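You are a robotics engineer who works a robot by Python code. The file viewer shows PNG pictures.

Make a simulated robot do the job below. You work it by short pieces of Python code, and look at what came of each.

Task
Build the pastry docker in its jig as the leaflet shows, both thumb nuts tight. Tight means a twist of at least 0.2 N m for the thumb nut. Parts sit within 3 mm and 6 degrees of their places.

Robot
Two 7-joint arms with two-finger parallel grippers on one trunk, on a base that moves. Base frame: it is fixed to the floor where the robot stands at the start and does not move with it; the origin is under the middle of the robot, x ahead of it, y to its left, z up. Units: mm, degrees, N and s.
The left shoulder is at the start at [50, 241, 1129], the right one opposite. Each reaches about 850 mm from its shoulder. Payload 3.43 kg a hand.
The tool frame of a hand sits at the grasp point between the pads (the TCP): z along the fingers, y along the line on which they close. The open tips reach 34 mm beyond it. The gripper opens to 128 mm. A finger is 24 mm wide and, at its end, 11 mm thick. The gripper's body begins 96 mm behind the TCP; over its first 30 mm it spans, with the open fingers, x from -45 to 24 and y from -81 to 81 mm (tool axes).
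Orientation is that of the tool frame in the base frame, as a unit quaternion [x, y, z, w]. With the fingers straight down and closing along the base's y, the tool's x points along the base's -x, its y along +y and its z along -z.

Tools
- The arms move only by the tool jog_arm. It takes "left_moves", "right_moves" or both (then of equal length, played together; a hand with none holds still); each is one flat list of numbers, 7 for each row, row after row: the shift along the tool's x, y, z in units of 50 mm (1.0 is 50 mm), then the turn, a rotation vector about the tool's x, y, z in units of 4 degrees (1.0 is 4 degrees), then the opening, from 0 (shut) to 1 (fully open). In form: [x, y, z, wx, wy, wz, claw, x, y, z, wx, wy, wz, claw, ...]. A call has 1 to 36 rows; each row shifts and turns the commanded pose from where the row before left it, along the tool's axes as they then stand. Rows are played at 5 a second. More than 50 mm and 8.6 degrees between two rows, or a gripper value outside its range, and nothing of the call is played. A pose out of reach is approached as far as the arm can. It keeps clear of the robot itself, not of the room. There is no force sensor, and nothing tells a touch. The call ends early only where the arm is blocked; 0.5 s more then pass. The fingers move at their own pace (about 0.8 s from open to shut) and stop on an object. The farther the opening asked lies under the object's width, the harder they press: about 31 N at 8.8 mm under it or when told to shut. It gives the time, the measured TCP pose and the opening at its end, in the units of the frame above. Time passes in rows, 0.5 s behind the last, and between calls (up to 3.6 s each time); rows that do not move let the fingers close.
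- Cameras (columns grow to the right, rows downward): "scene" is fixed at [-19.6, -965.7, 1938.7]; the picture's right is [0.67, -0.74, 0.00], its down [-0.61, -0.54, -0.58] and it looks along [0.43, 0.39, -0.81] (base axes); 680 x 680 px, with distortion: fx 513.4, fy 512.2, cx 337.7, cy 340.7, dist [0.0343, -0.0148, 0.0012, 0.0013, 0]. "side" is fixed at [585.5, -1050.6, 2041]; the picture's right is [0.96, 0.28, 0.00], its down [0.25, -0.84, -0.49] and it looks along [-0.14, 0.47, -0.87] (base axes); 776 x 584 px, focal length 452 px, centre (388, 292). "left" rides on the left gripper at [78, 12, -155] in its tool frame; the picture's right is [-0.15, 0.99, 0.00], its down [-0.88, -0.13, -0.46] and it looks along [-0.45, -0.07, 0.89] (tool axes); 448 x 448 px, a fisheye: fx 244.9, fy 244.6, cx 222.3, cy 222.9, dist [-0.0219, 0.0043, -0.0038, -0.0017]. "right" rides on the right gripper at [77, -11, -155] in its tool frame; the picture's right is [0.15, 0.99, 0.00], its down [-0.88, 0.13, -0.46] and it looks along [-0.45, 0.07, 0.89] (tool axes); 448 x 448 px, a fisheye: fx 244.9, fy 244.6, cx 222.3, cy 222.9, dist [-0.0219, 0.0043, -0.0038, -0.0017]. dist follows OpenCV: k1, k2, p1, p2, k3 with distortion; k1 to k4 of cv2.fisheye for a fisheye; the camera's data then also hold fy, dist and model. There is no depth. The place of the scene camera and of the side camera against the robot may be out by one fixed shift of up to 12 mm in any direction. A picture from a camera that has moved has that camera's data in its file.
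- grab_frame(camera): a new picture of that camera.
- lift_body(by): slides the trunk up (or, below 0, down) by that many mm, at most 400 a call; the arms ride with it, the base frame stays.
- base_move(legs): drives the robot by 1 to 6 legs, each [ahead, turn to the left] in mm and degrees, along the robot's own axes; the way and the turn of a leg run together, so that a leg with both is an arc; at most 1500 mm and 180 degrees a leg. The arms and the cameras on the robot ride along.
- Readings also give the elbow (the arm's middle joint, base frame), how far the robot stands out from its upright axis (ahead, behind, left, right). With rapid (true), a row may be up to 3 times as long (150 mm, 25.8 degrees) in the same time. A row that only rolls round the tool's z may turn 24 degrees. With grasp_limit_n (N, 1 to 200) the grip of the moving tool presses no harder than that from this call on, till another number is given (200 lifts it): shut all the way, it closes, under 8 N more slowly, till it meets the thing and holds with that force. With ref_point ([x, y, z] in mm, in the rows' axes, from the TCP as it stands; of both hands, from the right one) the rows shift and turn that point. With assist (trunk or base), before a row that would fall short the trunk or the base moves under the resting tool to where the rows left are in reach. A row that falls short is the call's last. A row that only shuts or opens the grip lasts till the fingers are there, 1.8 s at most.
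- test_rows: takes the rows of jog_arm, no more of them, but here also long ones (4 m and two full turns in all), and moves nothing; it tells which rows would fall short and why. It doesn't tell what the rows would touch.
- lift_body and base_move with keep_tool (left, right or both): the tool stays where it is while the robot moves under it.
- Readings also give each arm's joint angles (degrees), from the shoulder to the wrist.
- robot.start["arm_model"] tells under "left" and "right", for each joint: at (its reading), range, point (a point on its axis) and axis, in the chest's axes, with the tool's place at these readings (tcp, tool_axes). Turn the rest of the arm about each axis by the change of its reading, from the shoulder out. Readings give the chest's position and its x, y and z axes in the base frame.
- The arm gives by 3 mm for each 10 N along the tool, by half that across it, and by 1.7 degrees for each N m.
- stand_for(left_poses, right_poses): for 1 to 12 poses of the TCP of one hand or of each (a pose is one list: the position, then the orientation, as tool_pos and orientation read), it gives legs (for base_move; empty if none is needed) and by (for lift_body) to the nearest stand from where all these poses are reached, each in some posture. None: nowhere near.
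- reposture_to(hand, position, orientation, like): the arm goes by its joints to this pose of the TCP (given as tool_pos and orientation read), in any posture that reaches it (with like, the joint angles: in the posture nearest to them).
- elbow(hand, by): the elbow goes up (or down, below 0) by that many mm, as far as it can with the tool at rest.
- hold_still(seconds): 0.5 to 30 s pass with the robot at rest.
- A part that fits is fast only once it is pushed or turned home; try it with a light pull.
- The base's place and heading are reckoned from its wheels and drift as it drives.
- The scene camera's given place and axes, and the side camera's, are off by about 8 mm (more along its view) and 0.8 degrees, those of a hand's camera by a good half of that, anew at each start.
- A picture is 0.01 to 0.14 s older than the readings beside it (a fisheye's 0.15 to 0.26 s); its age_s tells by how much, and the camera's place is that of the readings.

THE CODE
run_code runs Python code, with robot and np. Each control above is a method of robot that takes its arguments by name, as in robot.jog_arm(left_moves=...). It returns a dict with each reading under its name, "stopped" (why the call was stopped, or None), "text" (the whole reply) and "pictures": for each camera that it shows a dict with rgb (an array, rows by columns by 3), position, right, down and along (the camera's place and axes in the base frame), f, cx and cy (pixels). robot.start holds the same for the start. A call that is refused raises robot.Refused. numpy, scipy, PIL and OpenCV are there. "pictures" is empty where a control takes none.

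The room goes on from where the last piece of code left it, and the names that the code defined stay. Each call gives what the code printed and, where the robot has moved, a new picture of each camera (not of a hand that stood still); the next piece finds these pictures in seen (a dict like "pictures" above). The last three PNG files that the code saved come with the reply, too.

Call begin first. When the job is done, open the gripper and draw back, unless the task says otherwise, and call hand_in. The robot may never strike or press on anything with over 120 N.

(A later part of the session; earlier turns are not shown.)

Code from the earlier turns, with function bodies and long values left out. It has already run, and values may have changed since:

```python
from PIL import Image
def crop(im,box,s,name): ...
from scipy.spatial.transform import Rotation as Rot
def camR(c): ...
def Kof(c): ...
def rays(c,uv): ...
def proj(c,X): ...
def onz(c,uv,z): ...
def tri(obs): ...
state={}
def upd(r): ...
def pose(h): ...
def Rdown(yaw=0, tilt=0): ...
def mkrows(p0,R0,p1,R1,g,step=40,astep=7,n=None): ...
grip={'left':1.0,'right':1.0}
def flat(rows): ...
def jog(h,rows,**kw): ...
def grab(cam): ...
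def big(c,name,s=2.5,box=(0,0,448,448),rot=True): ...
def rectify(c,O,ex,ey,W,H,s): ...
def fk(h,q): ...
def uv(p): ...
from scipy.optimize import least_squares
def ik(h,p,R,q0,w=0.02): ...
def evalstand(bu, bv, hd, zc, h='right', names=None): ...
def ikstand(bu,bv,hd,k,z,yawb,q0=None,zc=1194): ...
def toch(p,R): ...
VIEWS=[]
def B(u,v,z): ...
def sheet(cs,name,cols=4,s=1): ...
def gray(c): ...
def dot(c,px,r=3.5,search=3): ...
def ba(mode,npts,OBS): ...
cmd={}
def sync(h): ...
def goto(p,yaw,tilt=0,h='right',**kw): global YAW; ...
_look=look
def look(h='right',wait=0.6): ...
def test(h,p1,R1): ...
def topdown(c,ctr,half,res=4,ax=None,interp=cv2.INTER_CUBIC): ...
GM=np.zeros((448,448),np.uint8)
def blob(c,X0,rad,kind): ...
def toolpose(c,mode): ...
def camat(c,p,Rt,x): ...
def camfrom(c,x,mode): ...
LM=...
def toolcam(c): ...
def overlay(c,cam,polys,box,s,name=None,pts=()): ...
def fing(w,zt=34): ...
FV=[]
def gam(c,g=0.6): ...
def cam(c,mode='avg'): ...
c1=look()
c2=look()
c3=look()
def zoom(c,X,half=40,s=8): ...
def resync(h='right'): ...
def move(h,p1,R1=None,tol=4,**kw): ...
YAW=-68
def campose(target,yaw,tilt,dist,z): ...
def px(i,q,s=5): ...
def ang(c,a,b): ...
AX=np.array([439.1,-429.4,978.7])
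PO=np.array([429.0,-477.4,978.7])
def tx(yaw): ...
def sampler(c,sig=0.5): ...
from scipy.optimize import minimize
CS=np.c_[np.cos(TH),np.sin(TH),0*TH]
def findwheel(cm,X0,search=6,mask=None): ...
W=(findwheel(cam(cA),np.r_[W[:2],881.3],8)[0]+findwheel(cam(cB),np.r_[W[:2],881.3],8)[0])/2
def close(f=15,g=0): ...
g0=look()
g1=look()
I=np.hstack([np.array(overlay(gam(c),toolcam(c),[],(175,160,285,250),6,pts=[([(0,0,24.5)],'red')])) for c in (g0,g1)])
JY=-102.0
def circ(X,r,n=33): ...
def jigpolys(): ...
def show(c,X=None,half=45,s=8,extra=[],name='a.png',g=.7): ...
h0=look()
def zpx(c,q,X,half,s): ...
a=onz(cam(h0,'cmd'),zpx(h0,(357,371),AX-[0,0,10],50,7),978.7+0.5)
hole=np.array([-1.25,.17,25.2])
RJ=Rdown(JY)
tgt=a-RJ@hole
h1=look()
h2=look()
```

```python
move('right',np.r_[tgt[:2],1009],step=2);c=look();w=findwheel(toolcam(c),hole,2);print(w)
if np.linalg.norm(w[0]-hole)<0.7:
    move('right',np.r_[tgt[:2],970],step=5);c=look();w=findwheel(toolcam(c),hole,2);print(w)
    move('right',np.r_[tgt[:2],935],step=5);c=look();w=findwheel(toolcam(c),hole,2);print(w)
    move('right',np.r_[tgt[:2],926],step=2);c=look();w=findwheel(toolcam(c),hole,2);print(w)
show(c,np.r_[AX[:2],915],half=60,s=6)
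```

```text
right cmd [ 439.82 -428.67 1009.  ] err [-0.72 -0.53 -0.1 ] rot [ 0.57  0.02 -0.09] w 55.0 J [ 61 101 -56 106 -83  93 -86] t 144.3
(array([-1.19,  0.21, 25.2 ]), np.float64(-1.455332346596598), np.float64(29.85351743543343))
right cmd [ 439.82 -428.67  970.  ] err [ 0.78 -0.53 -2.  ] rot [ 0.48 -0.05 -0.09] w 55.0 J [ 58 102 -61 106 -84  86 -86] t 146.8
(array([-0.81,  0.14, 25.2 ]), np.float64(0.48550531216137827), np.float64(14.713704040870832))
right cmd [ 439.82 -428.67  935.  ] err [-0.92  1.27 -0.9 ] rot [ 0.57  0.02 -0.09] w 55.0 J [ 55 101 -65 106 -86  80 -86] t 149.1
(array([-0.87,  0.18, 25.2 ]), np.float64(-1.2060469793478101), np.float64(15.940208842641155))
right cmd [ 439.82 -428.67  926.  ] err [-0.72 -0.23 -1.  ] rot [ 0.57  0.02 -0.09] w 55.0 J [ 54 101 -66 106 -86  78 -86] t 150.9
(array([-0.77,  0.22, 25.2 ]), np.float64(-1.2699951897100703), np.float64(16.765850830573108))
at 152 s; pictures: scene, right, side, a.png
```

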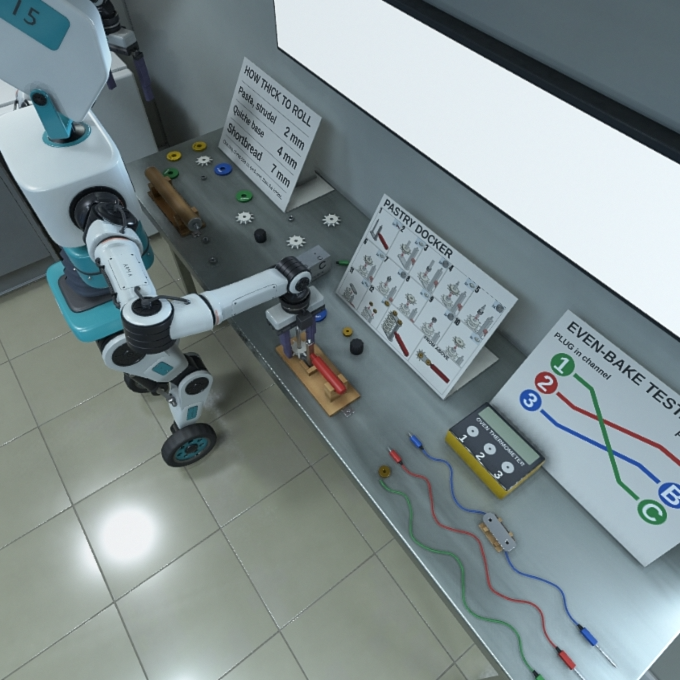

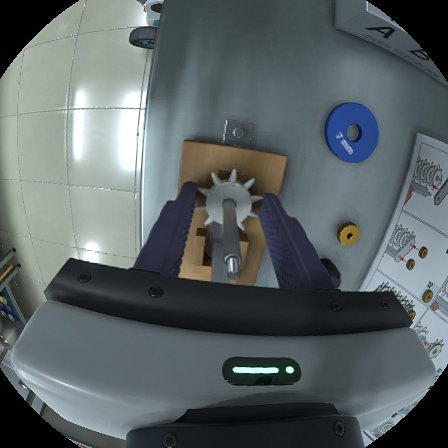

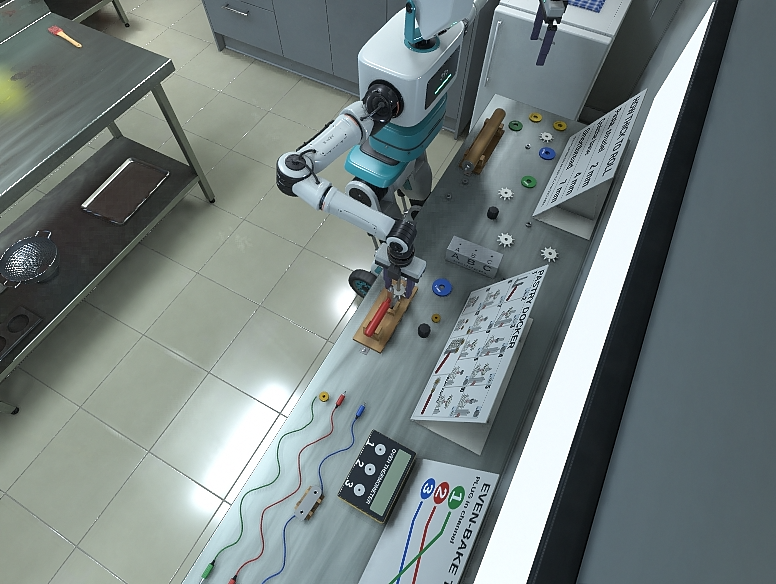

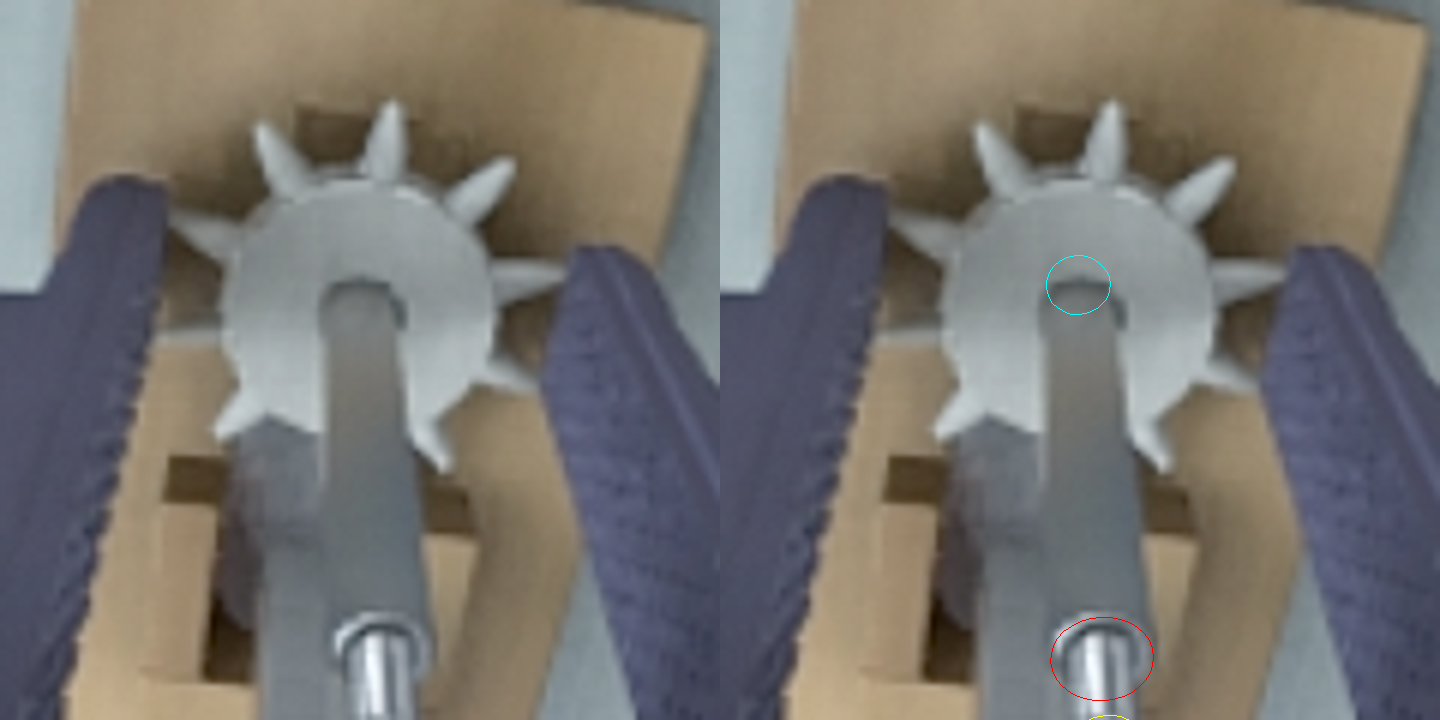

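```python
def opento(w):
    grip['right']=w/128.;jog('right',[[0,0,0,0,0,0,w/128.]]);upd(robot.hold_still(seconds=.5));print('width',state['right_grip_width'])
opento(70);cr=look();print(findwheel(toolcam(cr),hole,2))
move('right',np.r_[tgt[:2],1045],step=15);cu=look()
S=np.array([502,-23.4,880.])
goto(np.r_[S[:2],1020]-tx(-75)*55,-75,step=30)
goto(np.r_[S[:2],950]-tx(-75)*55,-75,step=12);cA=look()
goto(np.r_[S[:2],930],-75,g=36/128,step=10);cB=look()
ims=[topdown(cam(gam(c)),S,20,17)[0] for c in (cA,cB)]
Image.fromarray(np.hstack(ims)).save('b.png');show(cu,np.r_[AX[:2],930],half=45,s=7)
```

```text
width 70.1
(array([ 0.6 , -0.23, 25.2 ]), np.float64(-1.2127651886838846), np.float64(20.807358532169744))
right cmd [ 439.82 -428.67 1045.  ] err [-0.42 -0.03  0.5 ] rot [ 0.56 -0.14 -0.09] w 70.1 J [ 66 100 -54 104 -82 101 -86] t 155.4
right cmd [ 516.24  -76.53 1020.  ] err [0.56 0.73 1.  ] rot [ 0.41 -0.03  0.11] w 70.1 J [ 88  50 -71 135 -78 102 -33] t 159.5
right cmd [516.24 -76.53 950.  ] err [-1.84  0.43  1.9 ] rot [0.48 0.06 0.11] w 70.1 J [ 79  51 -79 137 -93  96 -34] t 161.2
right cmd [502.  -23.4 930. ] err [-1.6  0.6  1.3] rot [ 0.07  0.09 -0.05] w 36.8 J [ 76  39 -83 139 -98  97 -21] t 163.4
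at 164 s; pictures: scene, right, side, b.png, a.png
```

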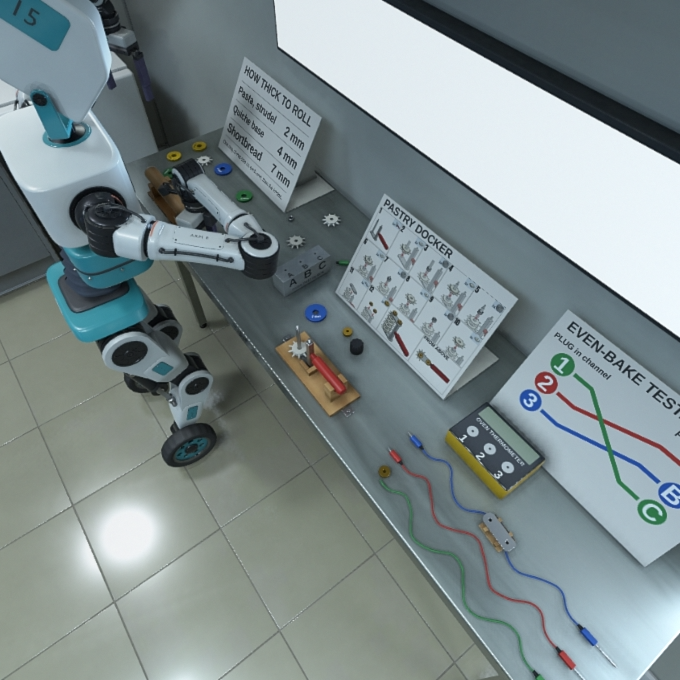

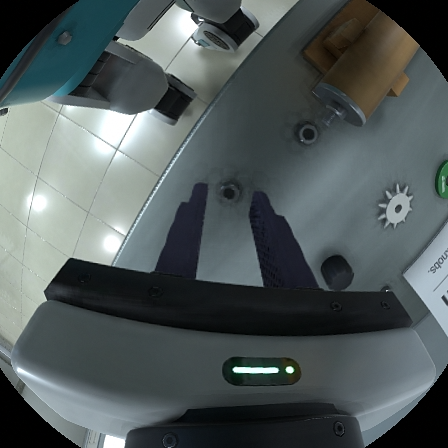

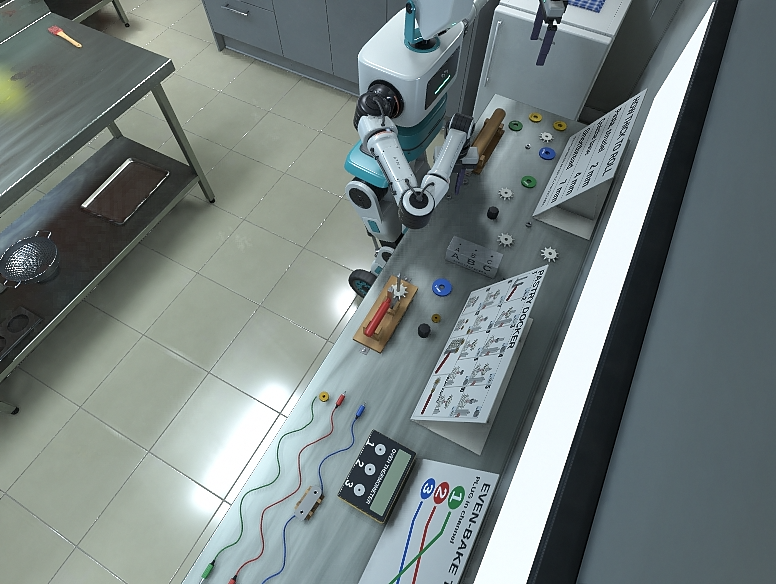

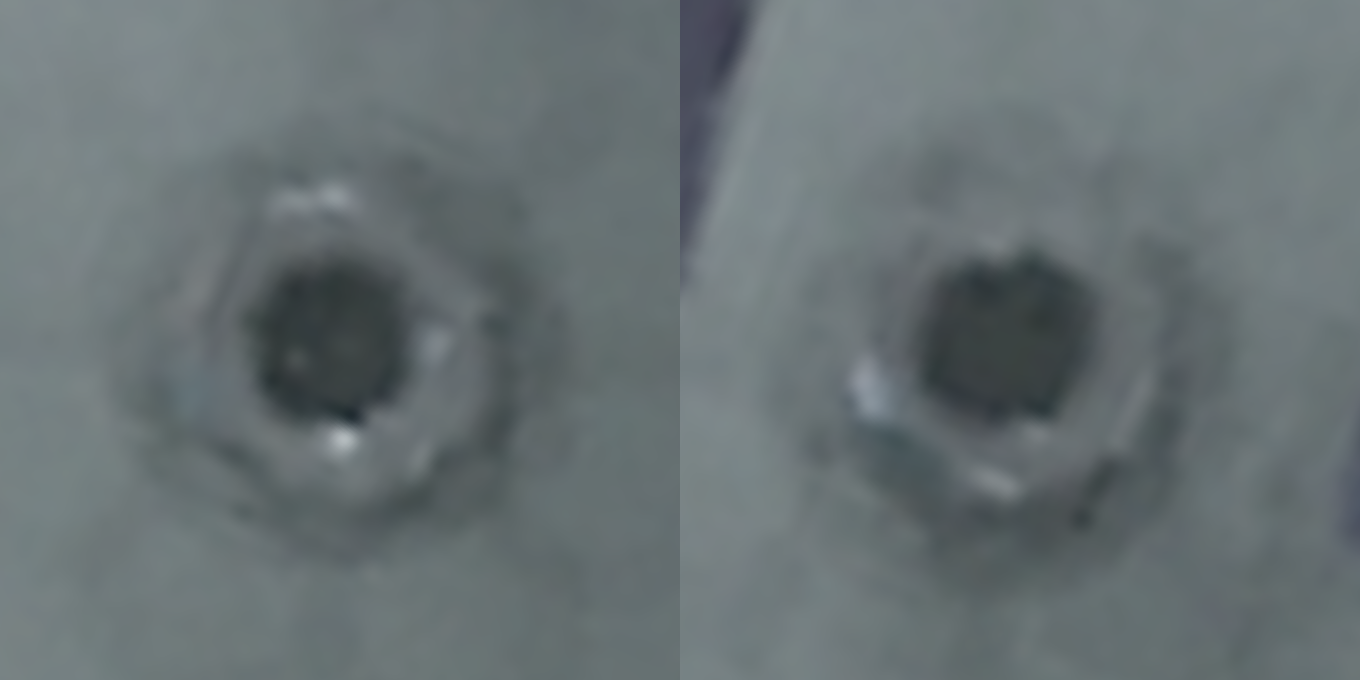

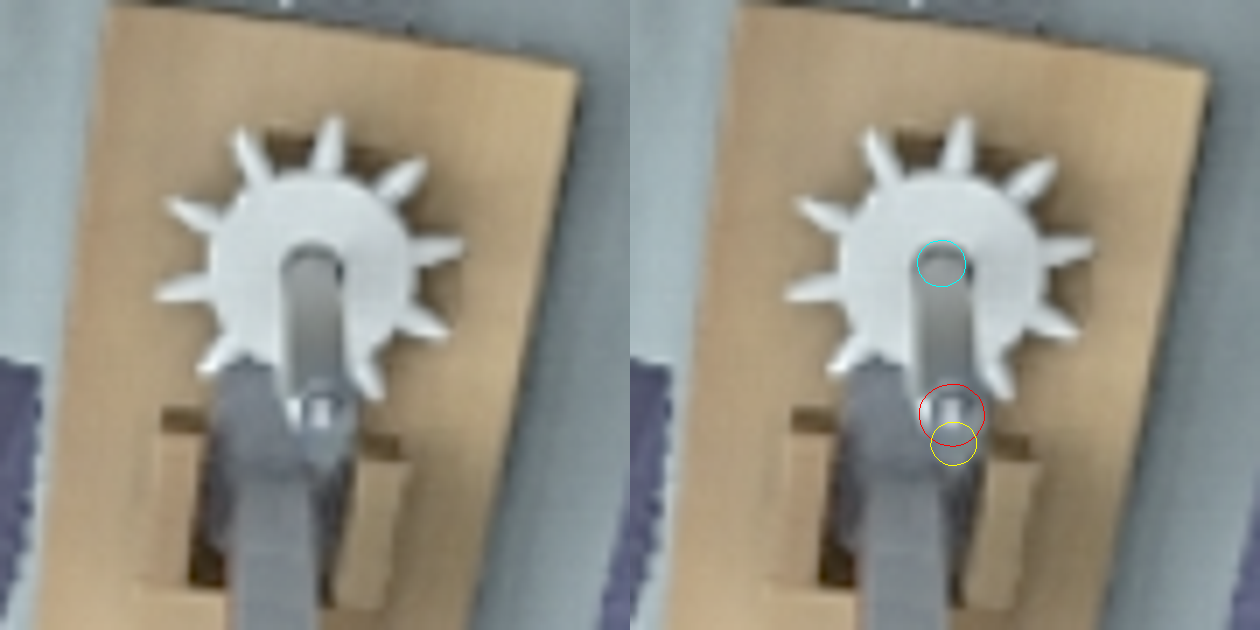

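```python
def findhole(cm,X0,search=4,r=5.1):
    f=sampler(cm)
    def sc(d):
        X=X0+np.r_[d,0];e=f(cm,X+CS*(r+.9))-f(cm,X+CS*(r-.9));return -np.mean(np.sign(e)*np.abs(e)**.6)
    G=[(a,b) for a in np.arange(-search,search+.1,1.) for b in np.arange(-search,search+.1,1.)]
    d=min(G,key=sc);o=minimize(sc,d,method='Nelder-Mead',options=dict(xatol=.02,fatol=1e-3,initial_simplex=np.array(d)+np.array([[0,0],[.5,0],[0,.5]])))
    return X0+np.r_[o.x,0],-o.fun
for r in (4.6,4.9,5.2,5.5): print(r,findhole(cam(cA),S,r=r),findhole(cam(cB),S,r=r))
obs=[]
for c in VIEWS+[FV[2],c1,c2,c3,cA,cB]:
    cm=cam(c);q=proj(cm,S+CS*10).round().astype(int)
    if q.min()<2 or q.max()>445 or GM[q[:,1],q[:,0]].any(): continue
    X,s=findhole(cm,S,3);obs.append((cm,proj(cm,X)[0]))
print(tri(obs))
Sc,_=findhole(cam(cB,'cmd'),np.r_[S[:2],880.]);print(Sc)
move('right',np.r_[Sc[:2],914],step=5);move('right',np.r_[Sc[:2],905.5],step=2.5)
g0=look();print(findhole(toolcam(g0),np.array([0,0,26.])))
close(15)
g1=look();move('right',np.r_[Sc[:2],935],step=6);g2=look()
for c in (g1,g2): print(findhole(toolcam(c),np.array([0,0,26.])),c['w'])
I=np.hstack([np.array(overlay(gam(c),toolcam(c),[],(205,175,255,235),9,pts=[([(0,0,26)],'red')])) for c in (g0,g1,g2)]);Image.fromarray(I).save('a.png')
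```

```text
4.6 (array([501.49, -23.01, 880.  ]), np.float64(7.779775053435354)) (array([501.06, -23.28, 880.  ]), np.float64(6.421628077923625))
4.9 (array([501.49, -23.2 , 880.  ]), np.float64(8.100476204413098)) (array([501.12, -23.35, 880.  ]), np.float64(7.089048113360373))
5.2 (array([501.51, -23.36, 880.  ]), np.float64(8.00145202814067)) (array([501.14, -23.38, 880.  ]), np.float64(7.383614502708945))
5.5 (array([501.52, -23.53, 880.  ]), np.float64(7.473305613563515)) (array([501.16, -23.4 , 880.  ]), np.float64(7.269211915735618))
(array([501.46, -23.84, 879.47]), array([0.66, 0.96, 0.67, 0.29, 0.32, 0.53, 0.86, 0.47, 0.58, 0.41, 0.2 , 0.6 , 0.52, 0.35]))
[503.04 -23.86 880.  ]
right cmd [503.04 -23.86 914.  ] err [-1.84  0.56  2.5 ] rot [ 0.23  0.11 -0.05] w 36.8 J [  74   40  -85  138 -101   96  -22] t 165.0
right cmd [503.04 -23.86 905.5 ] err [-1.84 -0.04  3.  ] rot [ 0.23  0.11 -0.05] w 36.8 J [  74   40  -86  138 -103   95  -23] t 166.1
(array([ 0.98,  0.18, 26.  ]), np.float64(7.462281163583739))
width 16.6
right cmd [503.04 -23.86 935.  ] err [-0.24  0.86  1.3 ] rot [ 0.23  0.11 -0.05] w 16.6 J [ 77  40 -82 139 -97  97 -22] t 170.5
(array([ 0.74,  0.  , 26.  ]), np.float64(7.269771886128737)) 16.6
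(array([-5.85,  1.15, 26.  ]), np.float64(1.970458326183896)) 16.6
at 171 s; pictures: scene, right, side, a.png
```

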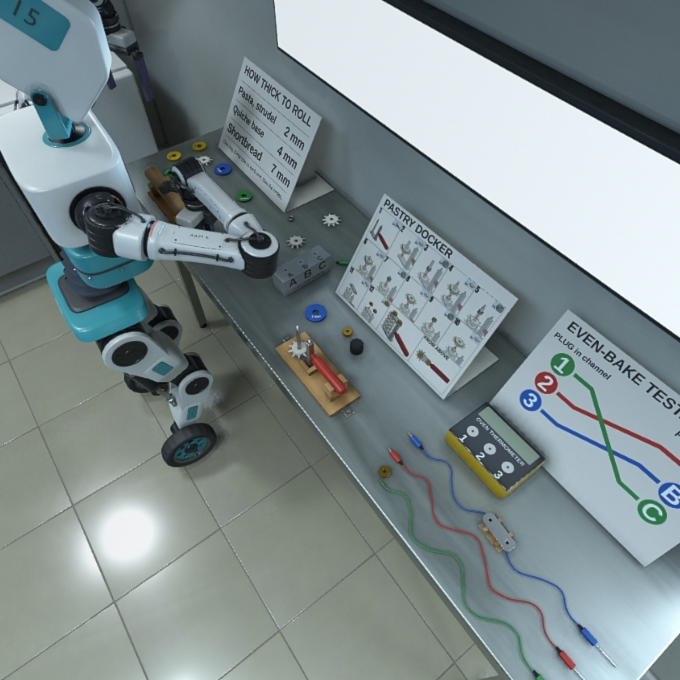

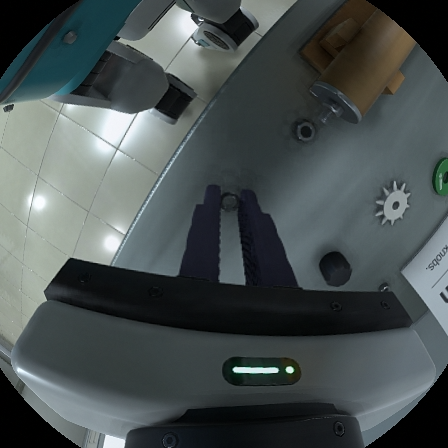

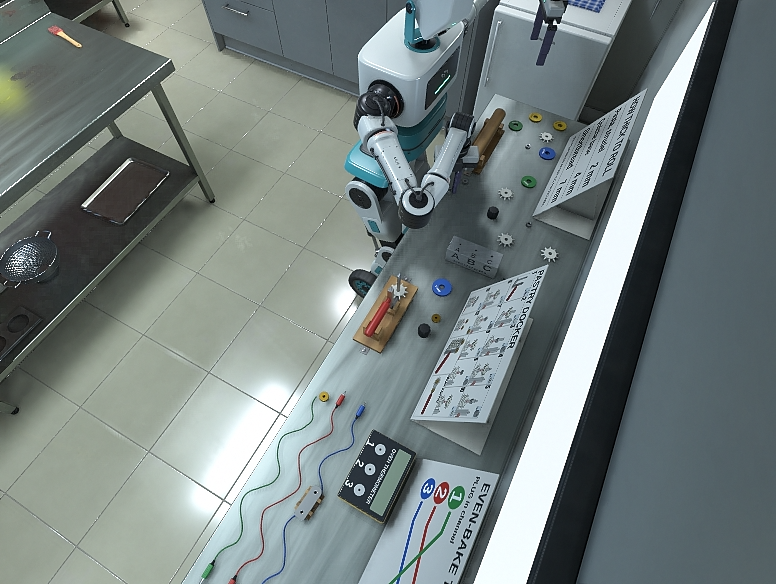

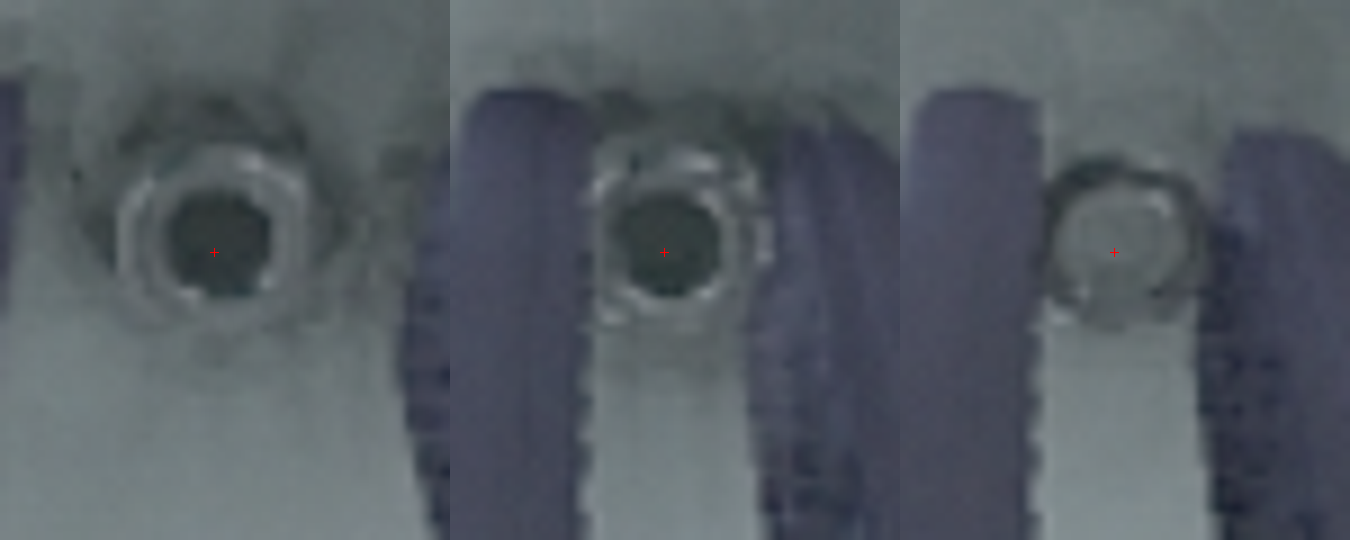

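```python
def toolz(cs): return np.mean([toolpose(c,'avg')[0][2] for c in cs])
print(toolz([g0,g1]))
hole=findhole(toolcam(g1),np.array([0,0,toolz([g0,g1])-880.]))[0];print(hole)
AXc=a.copy()
def marks(c):
    cm=cam(c,'cmd');out=[]
    for k,X0,rad in LM[:2]:
        o=blob(cm,X0+MS,rad,k);out.append(None if o is None else o[0])
    return out
MS=np.zeros(3)
M0=marks(h0);print(M0)
def tojig(z=1038):
    p=cmd['right'][0];move('right',np.r_[p[:2],1010],step=25,quiet=True)
    move('right',B(540,-130,1045),Rdown((YAW+JY)/2),step=30,quiet=True)
    goto(np.r_[AX[:2],1046]-tx(JY)*35,JY,step=25)
    move('right',np.r_[AX[:2],z]-tx(JY)*35,step=5)
    return look()
h=tojig();M=marks(h);print([m-m0 for m,m0 in zip(M,M0)])
show(h,AX-[0,0,10],half=50,s=7)
```

```text
908.4867377714578
[-0.26  0.25 28.49]
[array([ 558.14, -372.36,  877.19]), array([ 565.15, -477.43,  880.58])]
time_s: 172.2
left_tool_pos: [666.1, 464.7, 1151.3]
left_orientation: [-0.131, 0.991, -0.001, 0.001]
left_grip_width: 127.9
left_joint angles: [155.1, 80.2, -120.9, 116.5, 114.9, -115.0, 68.6]
left_elbow: [493.6, 669.7, 1250.9]
right_tool_pos: [501.2, -24.5, 1013.6]
right_orientation: [0.609, 0.793, 0.001, -0.001]
right_grip_width: 16.6
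right_joint angles: [88.0, 38.6, -74.3, 137.6, -80.3, 100.7, -20.0]
right_elbow: [456.5, -315.4, 1189.8]
right joints allow a turn about the tool's z of: [190.0, -150.0]
trunk travel left (down, up): [-365.0, 36.0]
robot x, y, heading: [266.1, 165.3, -14.6]
sta
Traceback (most recent call last):
  File "code42", line 19, in <module>
    h=tojig();M=marks(h);print([m-m0 for m,m0 in zip(M,M0)])
  File "code42", line 14, in tojig
    p=cmd['right'][0];move('right',np.r_[p[:2],1010],step=25,quiet=True)
                      ~~~~^^^^^^^^^^^^^^^^^^^^^^^^^^^^^^^^^^^^^^^^^^^^^^
  File "code28", line 9, in move
    print(r['text'][:600]); raise RuntimeError('off %s %.1f'%(p-cmd[h][0],a))
                            ^^^^^^^^^^^^^^^^^^^^^^^^^^^^^^^^^^^^^^^^^^^^^^^^^
RuntimeError: off [-1.84 -0.64  3.6 ] 0.2
at 172 s; pictures: scene, right, side
```

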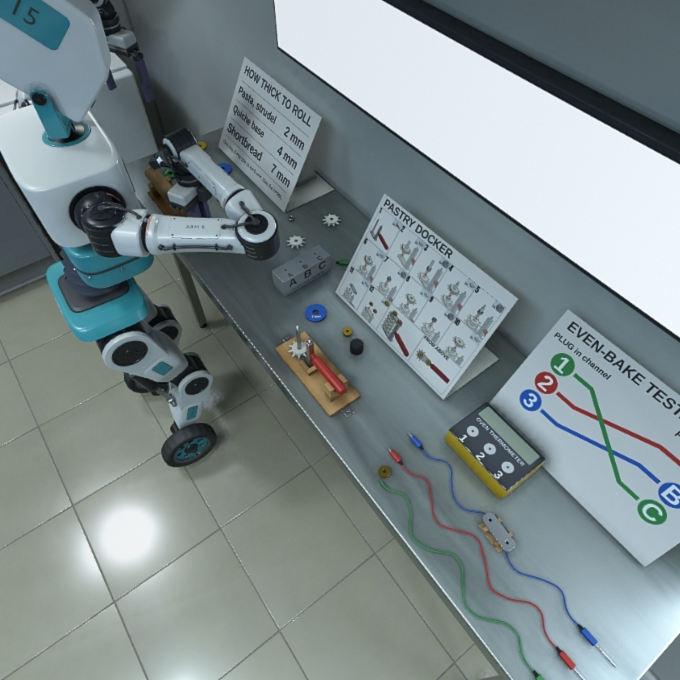

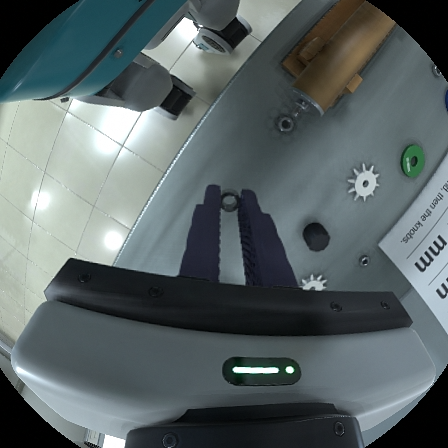

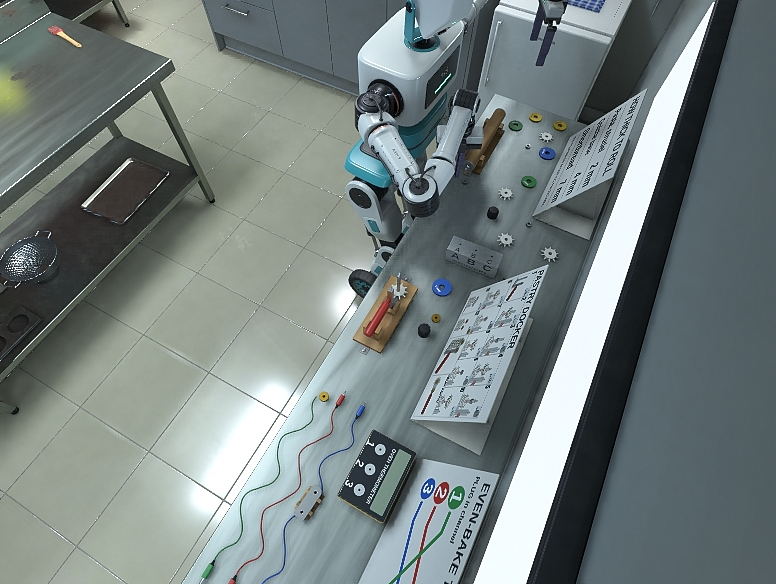

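```python
LOG=[]
def look(h='right',wait=0.6):
    c=_look(h,wait);c['cp'],c['cR']=cmd[h]
    if h=='right': LOG.append(c)
    return c
def refit(cs=None):
    cs=cs or LOG[-25:]
    P_=[toolpose(c,'avg') for c in cs];ctr=np.mean([c['cp'] for c in cs],0)
    def f(x):
        Q=Rot.from_rotvec(x[3:],degrees=True).as_matrix()
        return np.concatenate([np.r_[(Q@(c['cp']-ctr)+ctr+x[:3]-p)/.6,Rot.from_matrix(Q@c['cR']@R.T).as_rotvec(degrees=True)/.12] for c,(p,R) in zip(cs,P_)])
    s=least_squares(f,np.zeros(6));x=s.x;print('refit',x,'rms',np.sqrt(np.mean(s.fun**2)))
    Q=Rot.from_rotvec(x[3:],degrees=True).as_matrix()
    T=lambda p:Q@(p-ctr)+ctr+x[:3]
    cmd['right']=(T(cmd['right'][0]),Q@cmd['right'][1])
    for c in {id(c):c for c in cs+LOG}.values(): c['cp'],c['cR']=T(c['cp']),Q@c['cR']
    return T
LOG+= [h0,h1,h2,cr,cu,cA,cB,g0,g1,g2]
T=refit();AXc=T(AXc);print(AXc,AXc-AX)
M0=marks(h0)
h=tojig();M=marks(h);print([m-m0 for m,m0 in zip(M,M0)])
show(h,AX-[0,0,10],half=50,s=7)
```

```text
refit [-1.56  0.54  1.18  0.31  0.02  0.  ] rms 0.9635087203344964
[ 438.18 -429.46  979.34] [-0.92 -0.06  0.64]
right cmd [ 431.82 -463.64 1046.  ] err [ 1.48  0.04 -0.7 ] rot [-0.22  0.27 -0.09] w 16.6 J [ 78  98 -63  97 -87 105 -92] t 177.5
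right cmd [ 431.82 -463.64 1038.  ] err [ 0.68  0.14 -0.9 ] rot [-0.06  0.25 -0.09] w 16.6 J [ 77  98 -64  98 -86 103 -92] t 178.3
[array([ 0.25, -1.42, -0.  ]), array([ 0.38, -1.69, -0.  ])]
at 179 s; pictures: scene, right, side, a.png
```

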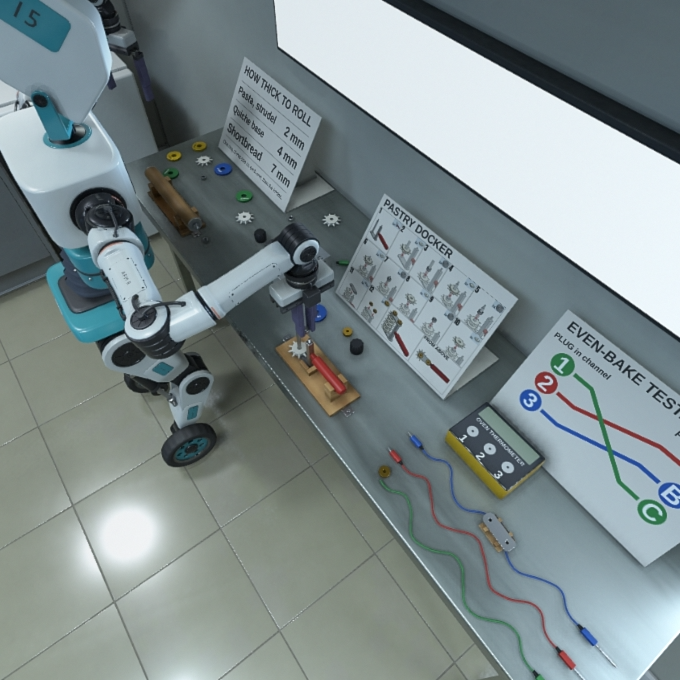

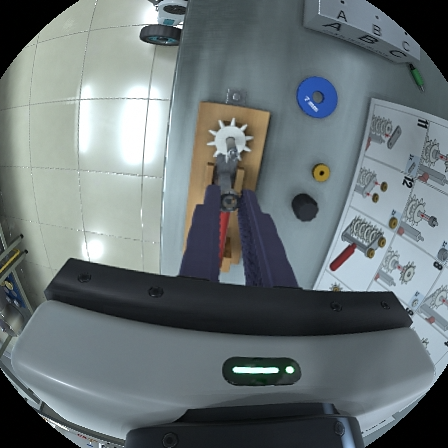

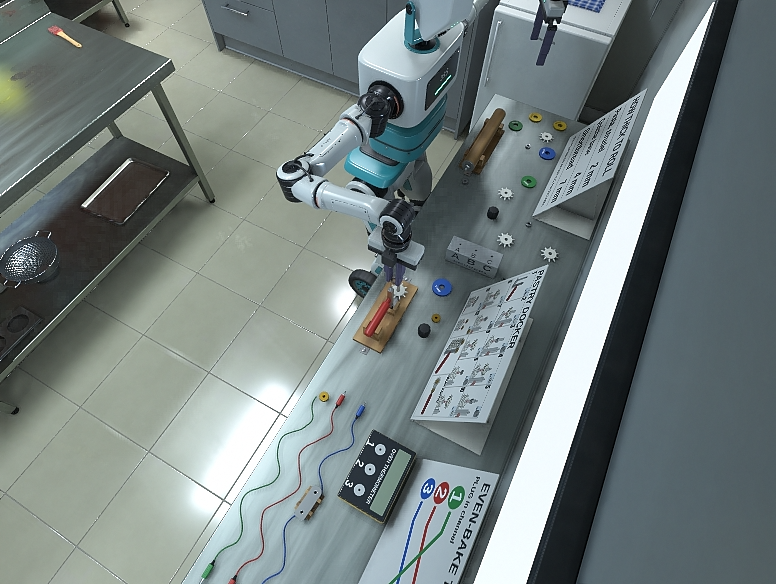

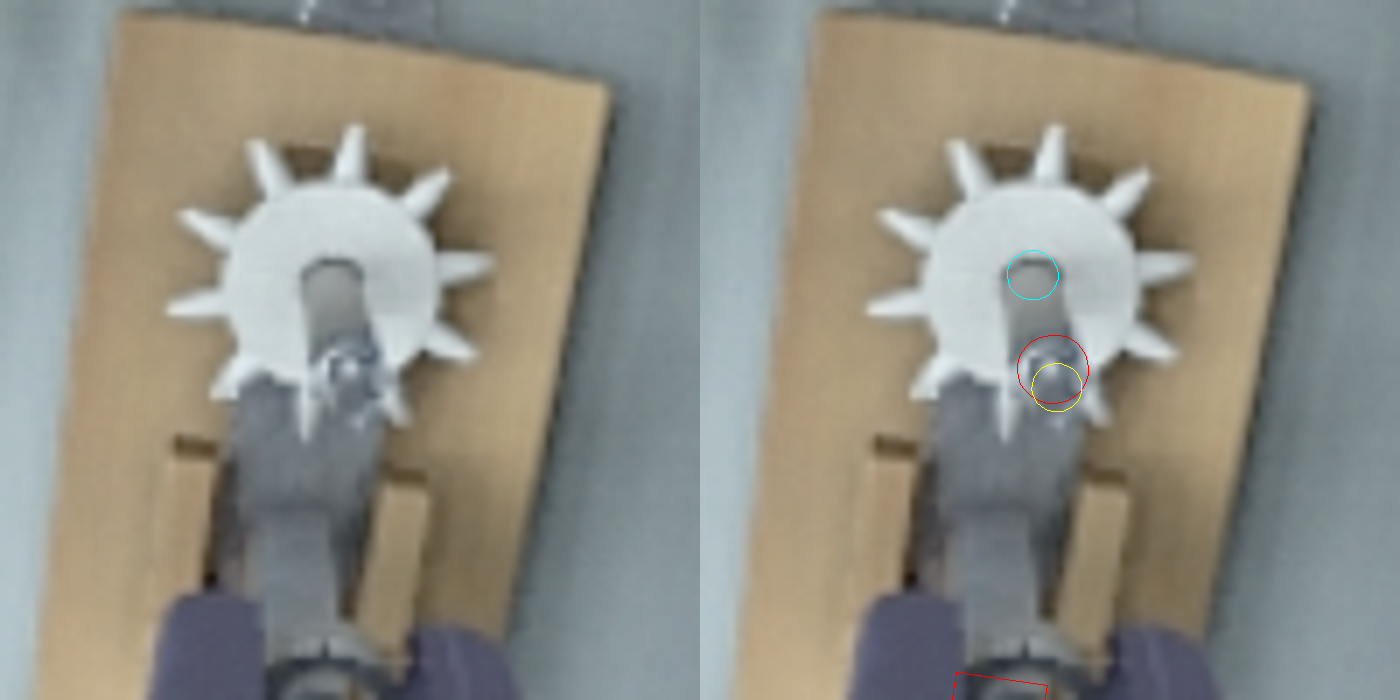

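```python
a1=onz(cam(h,'cmd'),zpx(h,(351,376),AX-[0,0,10],50,7),979.2);a2=AXc+np.mean([m-m0 for m,m0 in zip(M,M0)],0);print(a1,a2)
def enter(a,hole,zf,z0=1038):
    global tgt
    tgt=a-RJ@hole
    move('right',np.r_[tgt[:2],z0],step=10,quiet=True)
    move('right',np.r_[tgt[:2],zf+12],step=4,quiet=True);h1=look()
    move('right',np.r_[tgt[:2],zf],step=2);h2=look()
    ims=[]
    for c in (h1,h2):
        ims.append(np.array(overlay(gam(c,.7),toolcam(c),[],(207,180,253,226),10)))
    ims.append(np.array(overlay(gam(h2,.7),toolcam(h2),[(circ(hole,5.3),'red'),(circ(hole+[0,0,zf-990.5-hole[2]],3),'yellow')],(207,180,253,226),10)))
    Image.fromarray(np.hstack(ims)).save('a.png');return h2
h2=enter((a1+a2)/2,hole,1020)
```

```text
[ 438.17 -429.98  979.2 ] [ 438.5  -431.01  979.34]
right cmd [ 438.15 -430.19 1020.  ] err [-0.25 -0.51 -0.6 ] rot [ 0.23 -0.11 -0.02] w 16.6 J [ 75 100 -65 105 -85  99 -86] t 182.9
at 184 s; pictures: scene, right, side, a.png
```

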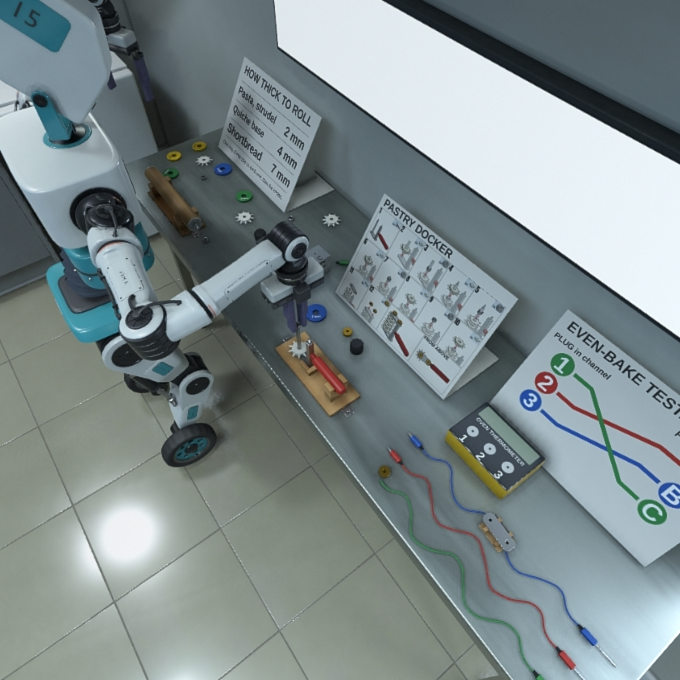

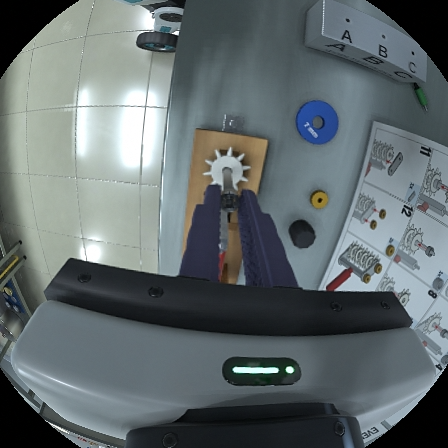

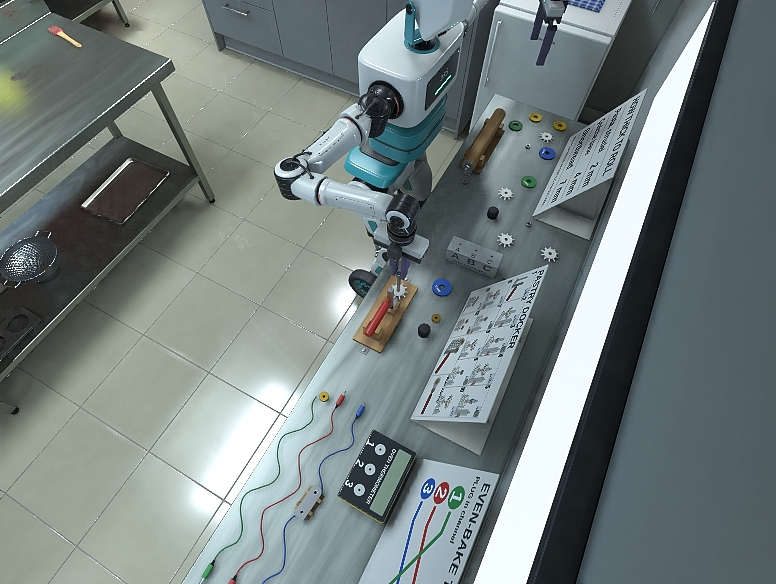

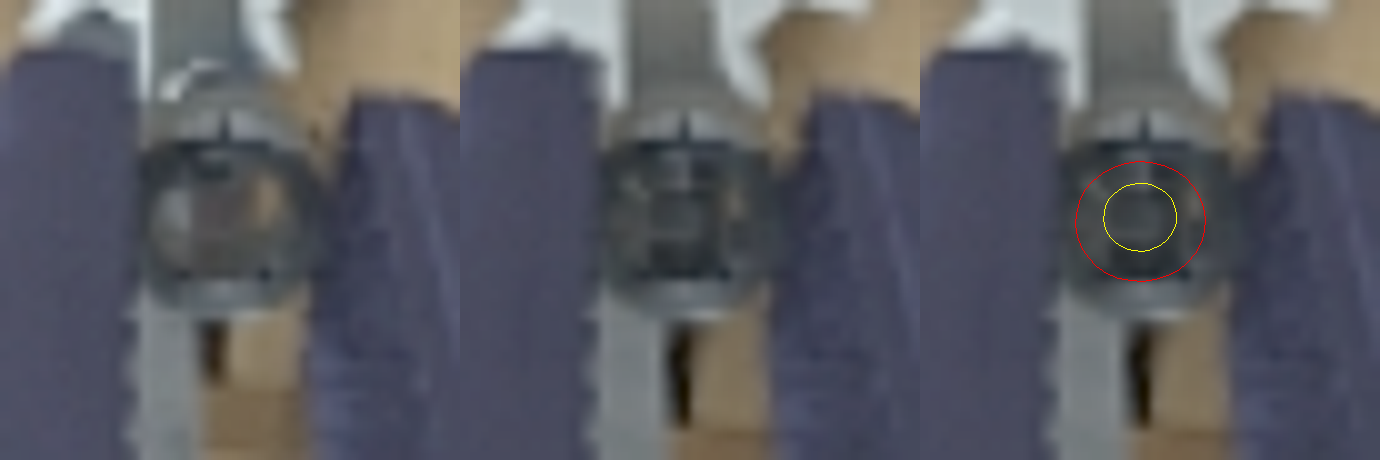

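```python
def passcheck(z,ref):
    move('right',np.r_[tgt[:2],z],step=2,quiet=True,tol=8);c=look()
    dz=toolpose(c,'avg')[0][2]-z;m=marks(c);m0=marks(ref)
    dm=[None if a is None or b is None else (a-b)[:2] for a,b in zip(m,m0)]
    print('z',z,'dz',round(dz,2),'marks shift',dm,'w',c['w']);return c,dz
c,dz=passcheck(1011,h2)
if dz<2:
    c2_,dz=passcheck(1003,h2)
Image.fromarray(np.hstack([np.array(overlay(gam(k,.7),toolcam(k),[],(207,180,253,226),10)) for k in (h2,c,c2_)])).save('a.png')
obs=[]
for k in (cu,h,h2,cr):
    cm=cam(k);X,ph,s=findwheel(cm,np.r_[AX[:2],897.],3);obs.append((cm,proj(cm,X)[0]));print(X,s)
print(tri(obs))
```

```text
z 1011 dz 0.15 marks shift [array([-0.35,  0.58]), None] w 16.6
z 1003 dz 0.91 marks shift [array([-0.52,  0.53]), None] w 16.6
[ 439.05 -428.98  897.  ] 20.388605327443074
[ 438.63 -430.15  897.  ] 21.492749442330854
[ 438.36 -429.08  897.  ] 19.820253220716523
[ 439.07 -428.95  897.  ] 20.20837633198532
(array([ 438.81, -430.47,  892.53]), array([0.46, 0.33, 0.47, 0.38]))
at 187 s; pictures: scene, right, side, a.png
```

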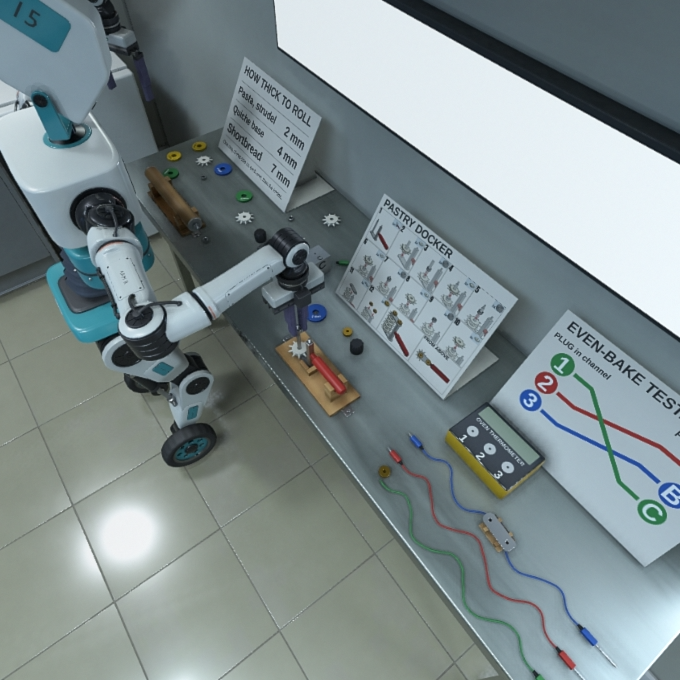

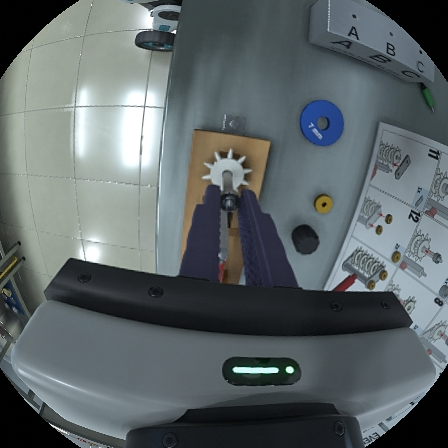

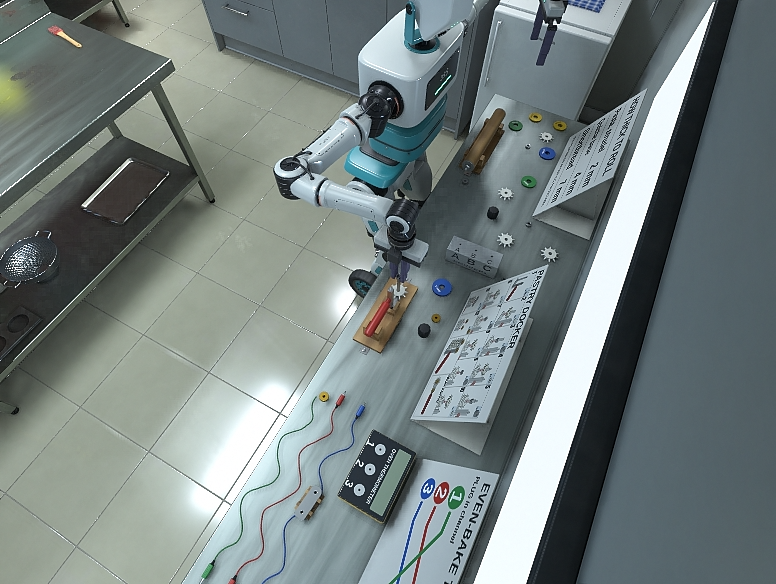

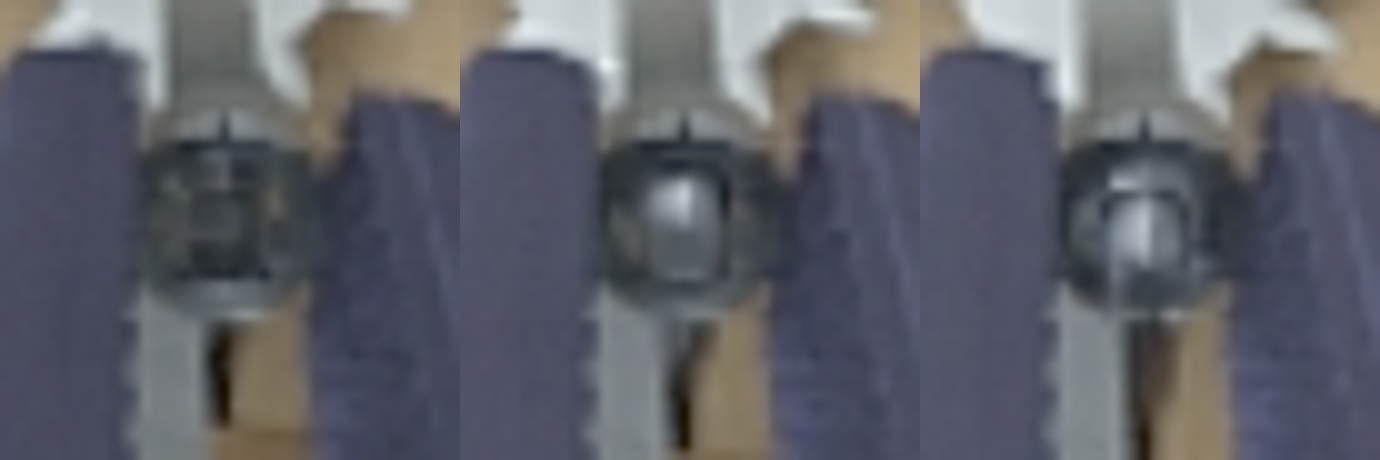

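```python
def slide(z,w):
    move('right',np.r_[tgt[:2],z+8],step=6,quiet=True);move('right',np.r_[tgt[:2],z],step=2)
    a=look();opento(w);b=look()
    move('right',np.r_[tgt[:2],1045],step=15,quiet=True);c=look()
    I=[np.array(overlay(gam(k,.7),toolcam(k),[],(180,150,280,270),4.5)) for k in (a,b,c)]
    Image.fromarray(np.hstack(I)).save('a.png');return a,b,c
ra,rb,rc=slide(937,28)
def wheelview(W,yaw):
    p=cmd['right'][0];move('right',B(540,-130,1045),Rdown((YAW+yaw)/2),g=72/128,step=30,quiet=True)
    goto(np.r_[W[:2],1010],yaw,step=30,quiet=True)
    goto(np.r_[W[:2],950],yaw,step=15);c=look()
    X,ph,s=findwheel(cam(c,'cmd'),np.r_[W[:2],881.3],7);print(X,ph,s,'dz',toolpose(c,'avg')[0]-c['cp'])
    return c,X,ph
c,W,ph=wheelview(np.array([714.1,-146.1,881.3]),-85)
```

```text
right cmd [ 438.15 -430.19  937.  ] err [ 0.05  0.09 -0.4 ] rot [ 0.23 -0.11 -0.18] w 16.6 J [ 68 100 -74 107 -88  83 -86] t 190.5
width 27.6
right cmd [ 714.1 -146.1  950. ] err [ 1.2  0.9 -1.7] rot [-0.24 -0.09  0.11] w 71.5 J [ 82  37 -80  89 -96  95 -58] t 200.9
[ 714.97 -145.96  881.3 ] 17.91170645542005 28.582464236637612 dz [ 0.37  0.13 -0.34]
at 202 s; pictures: scene, right, side, a.png
```

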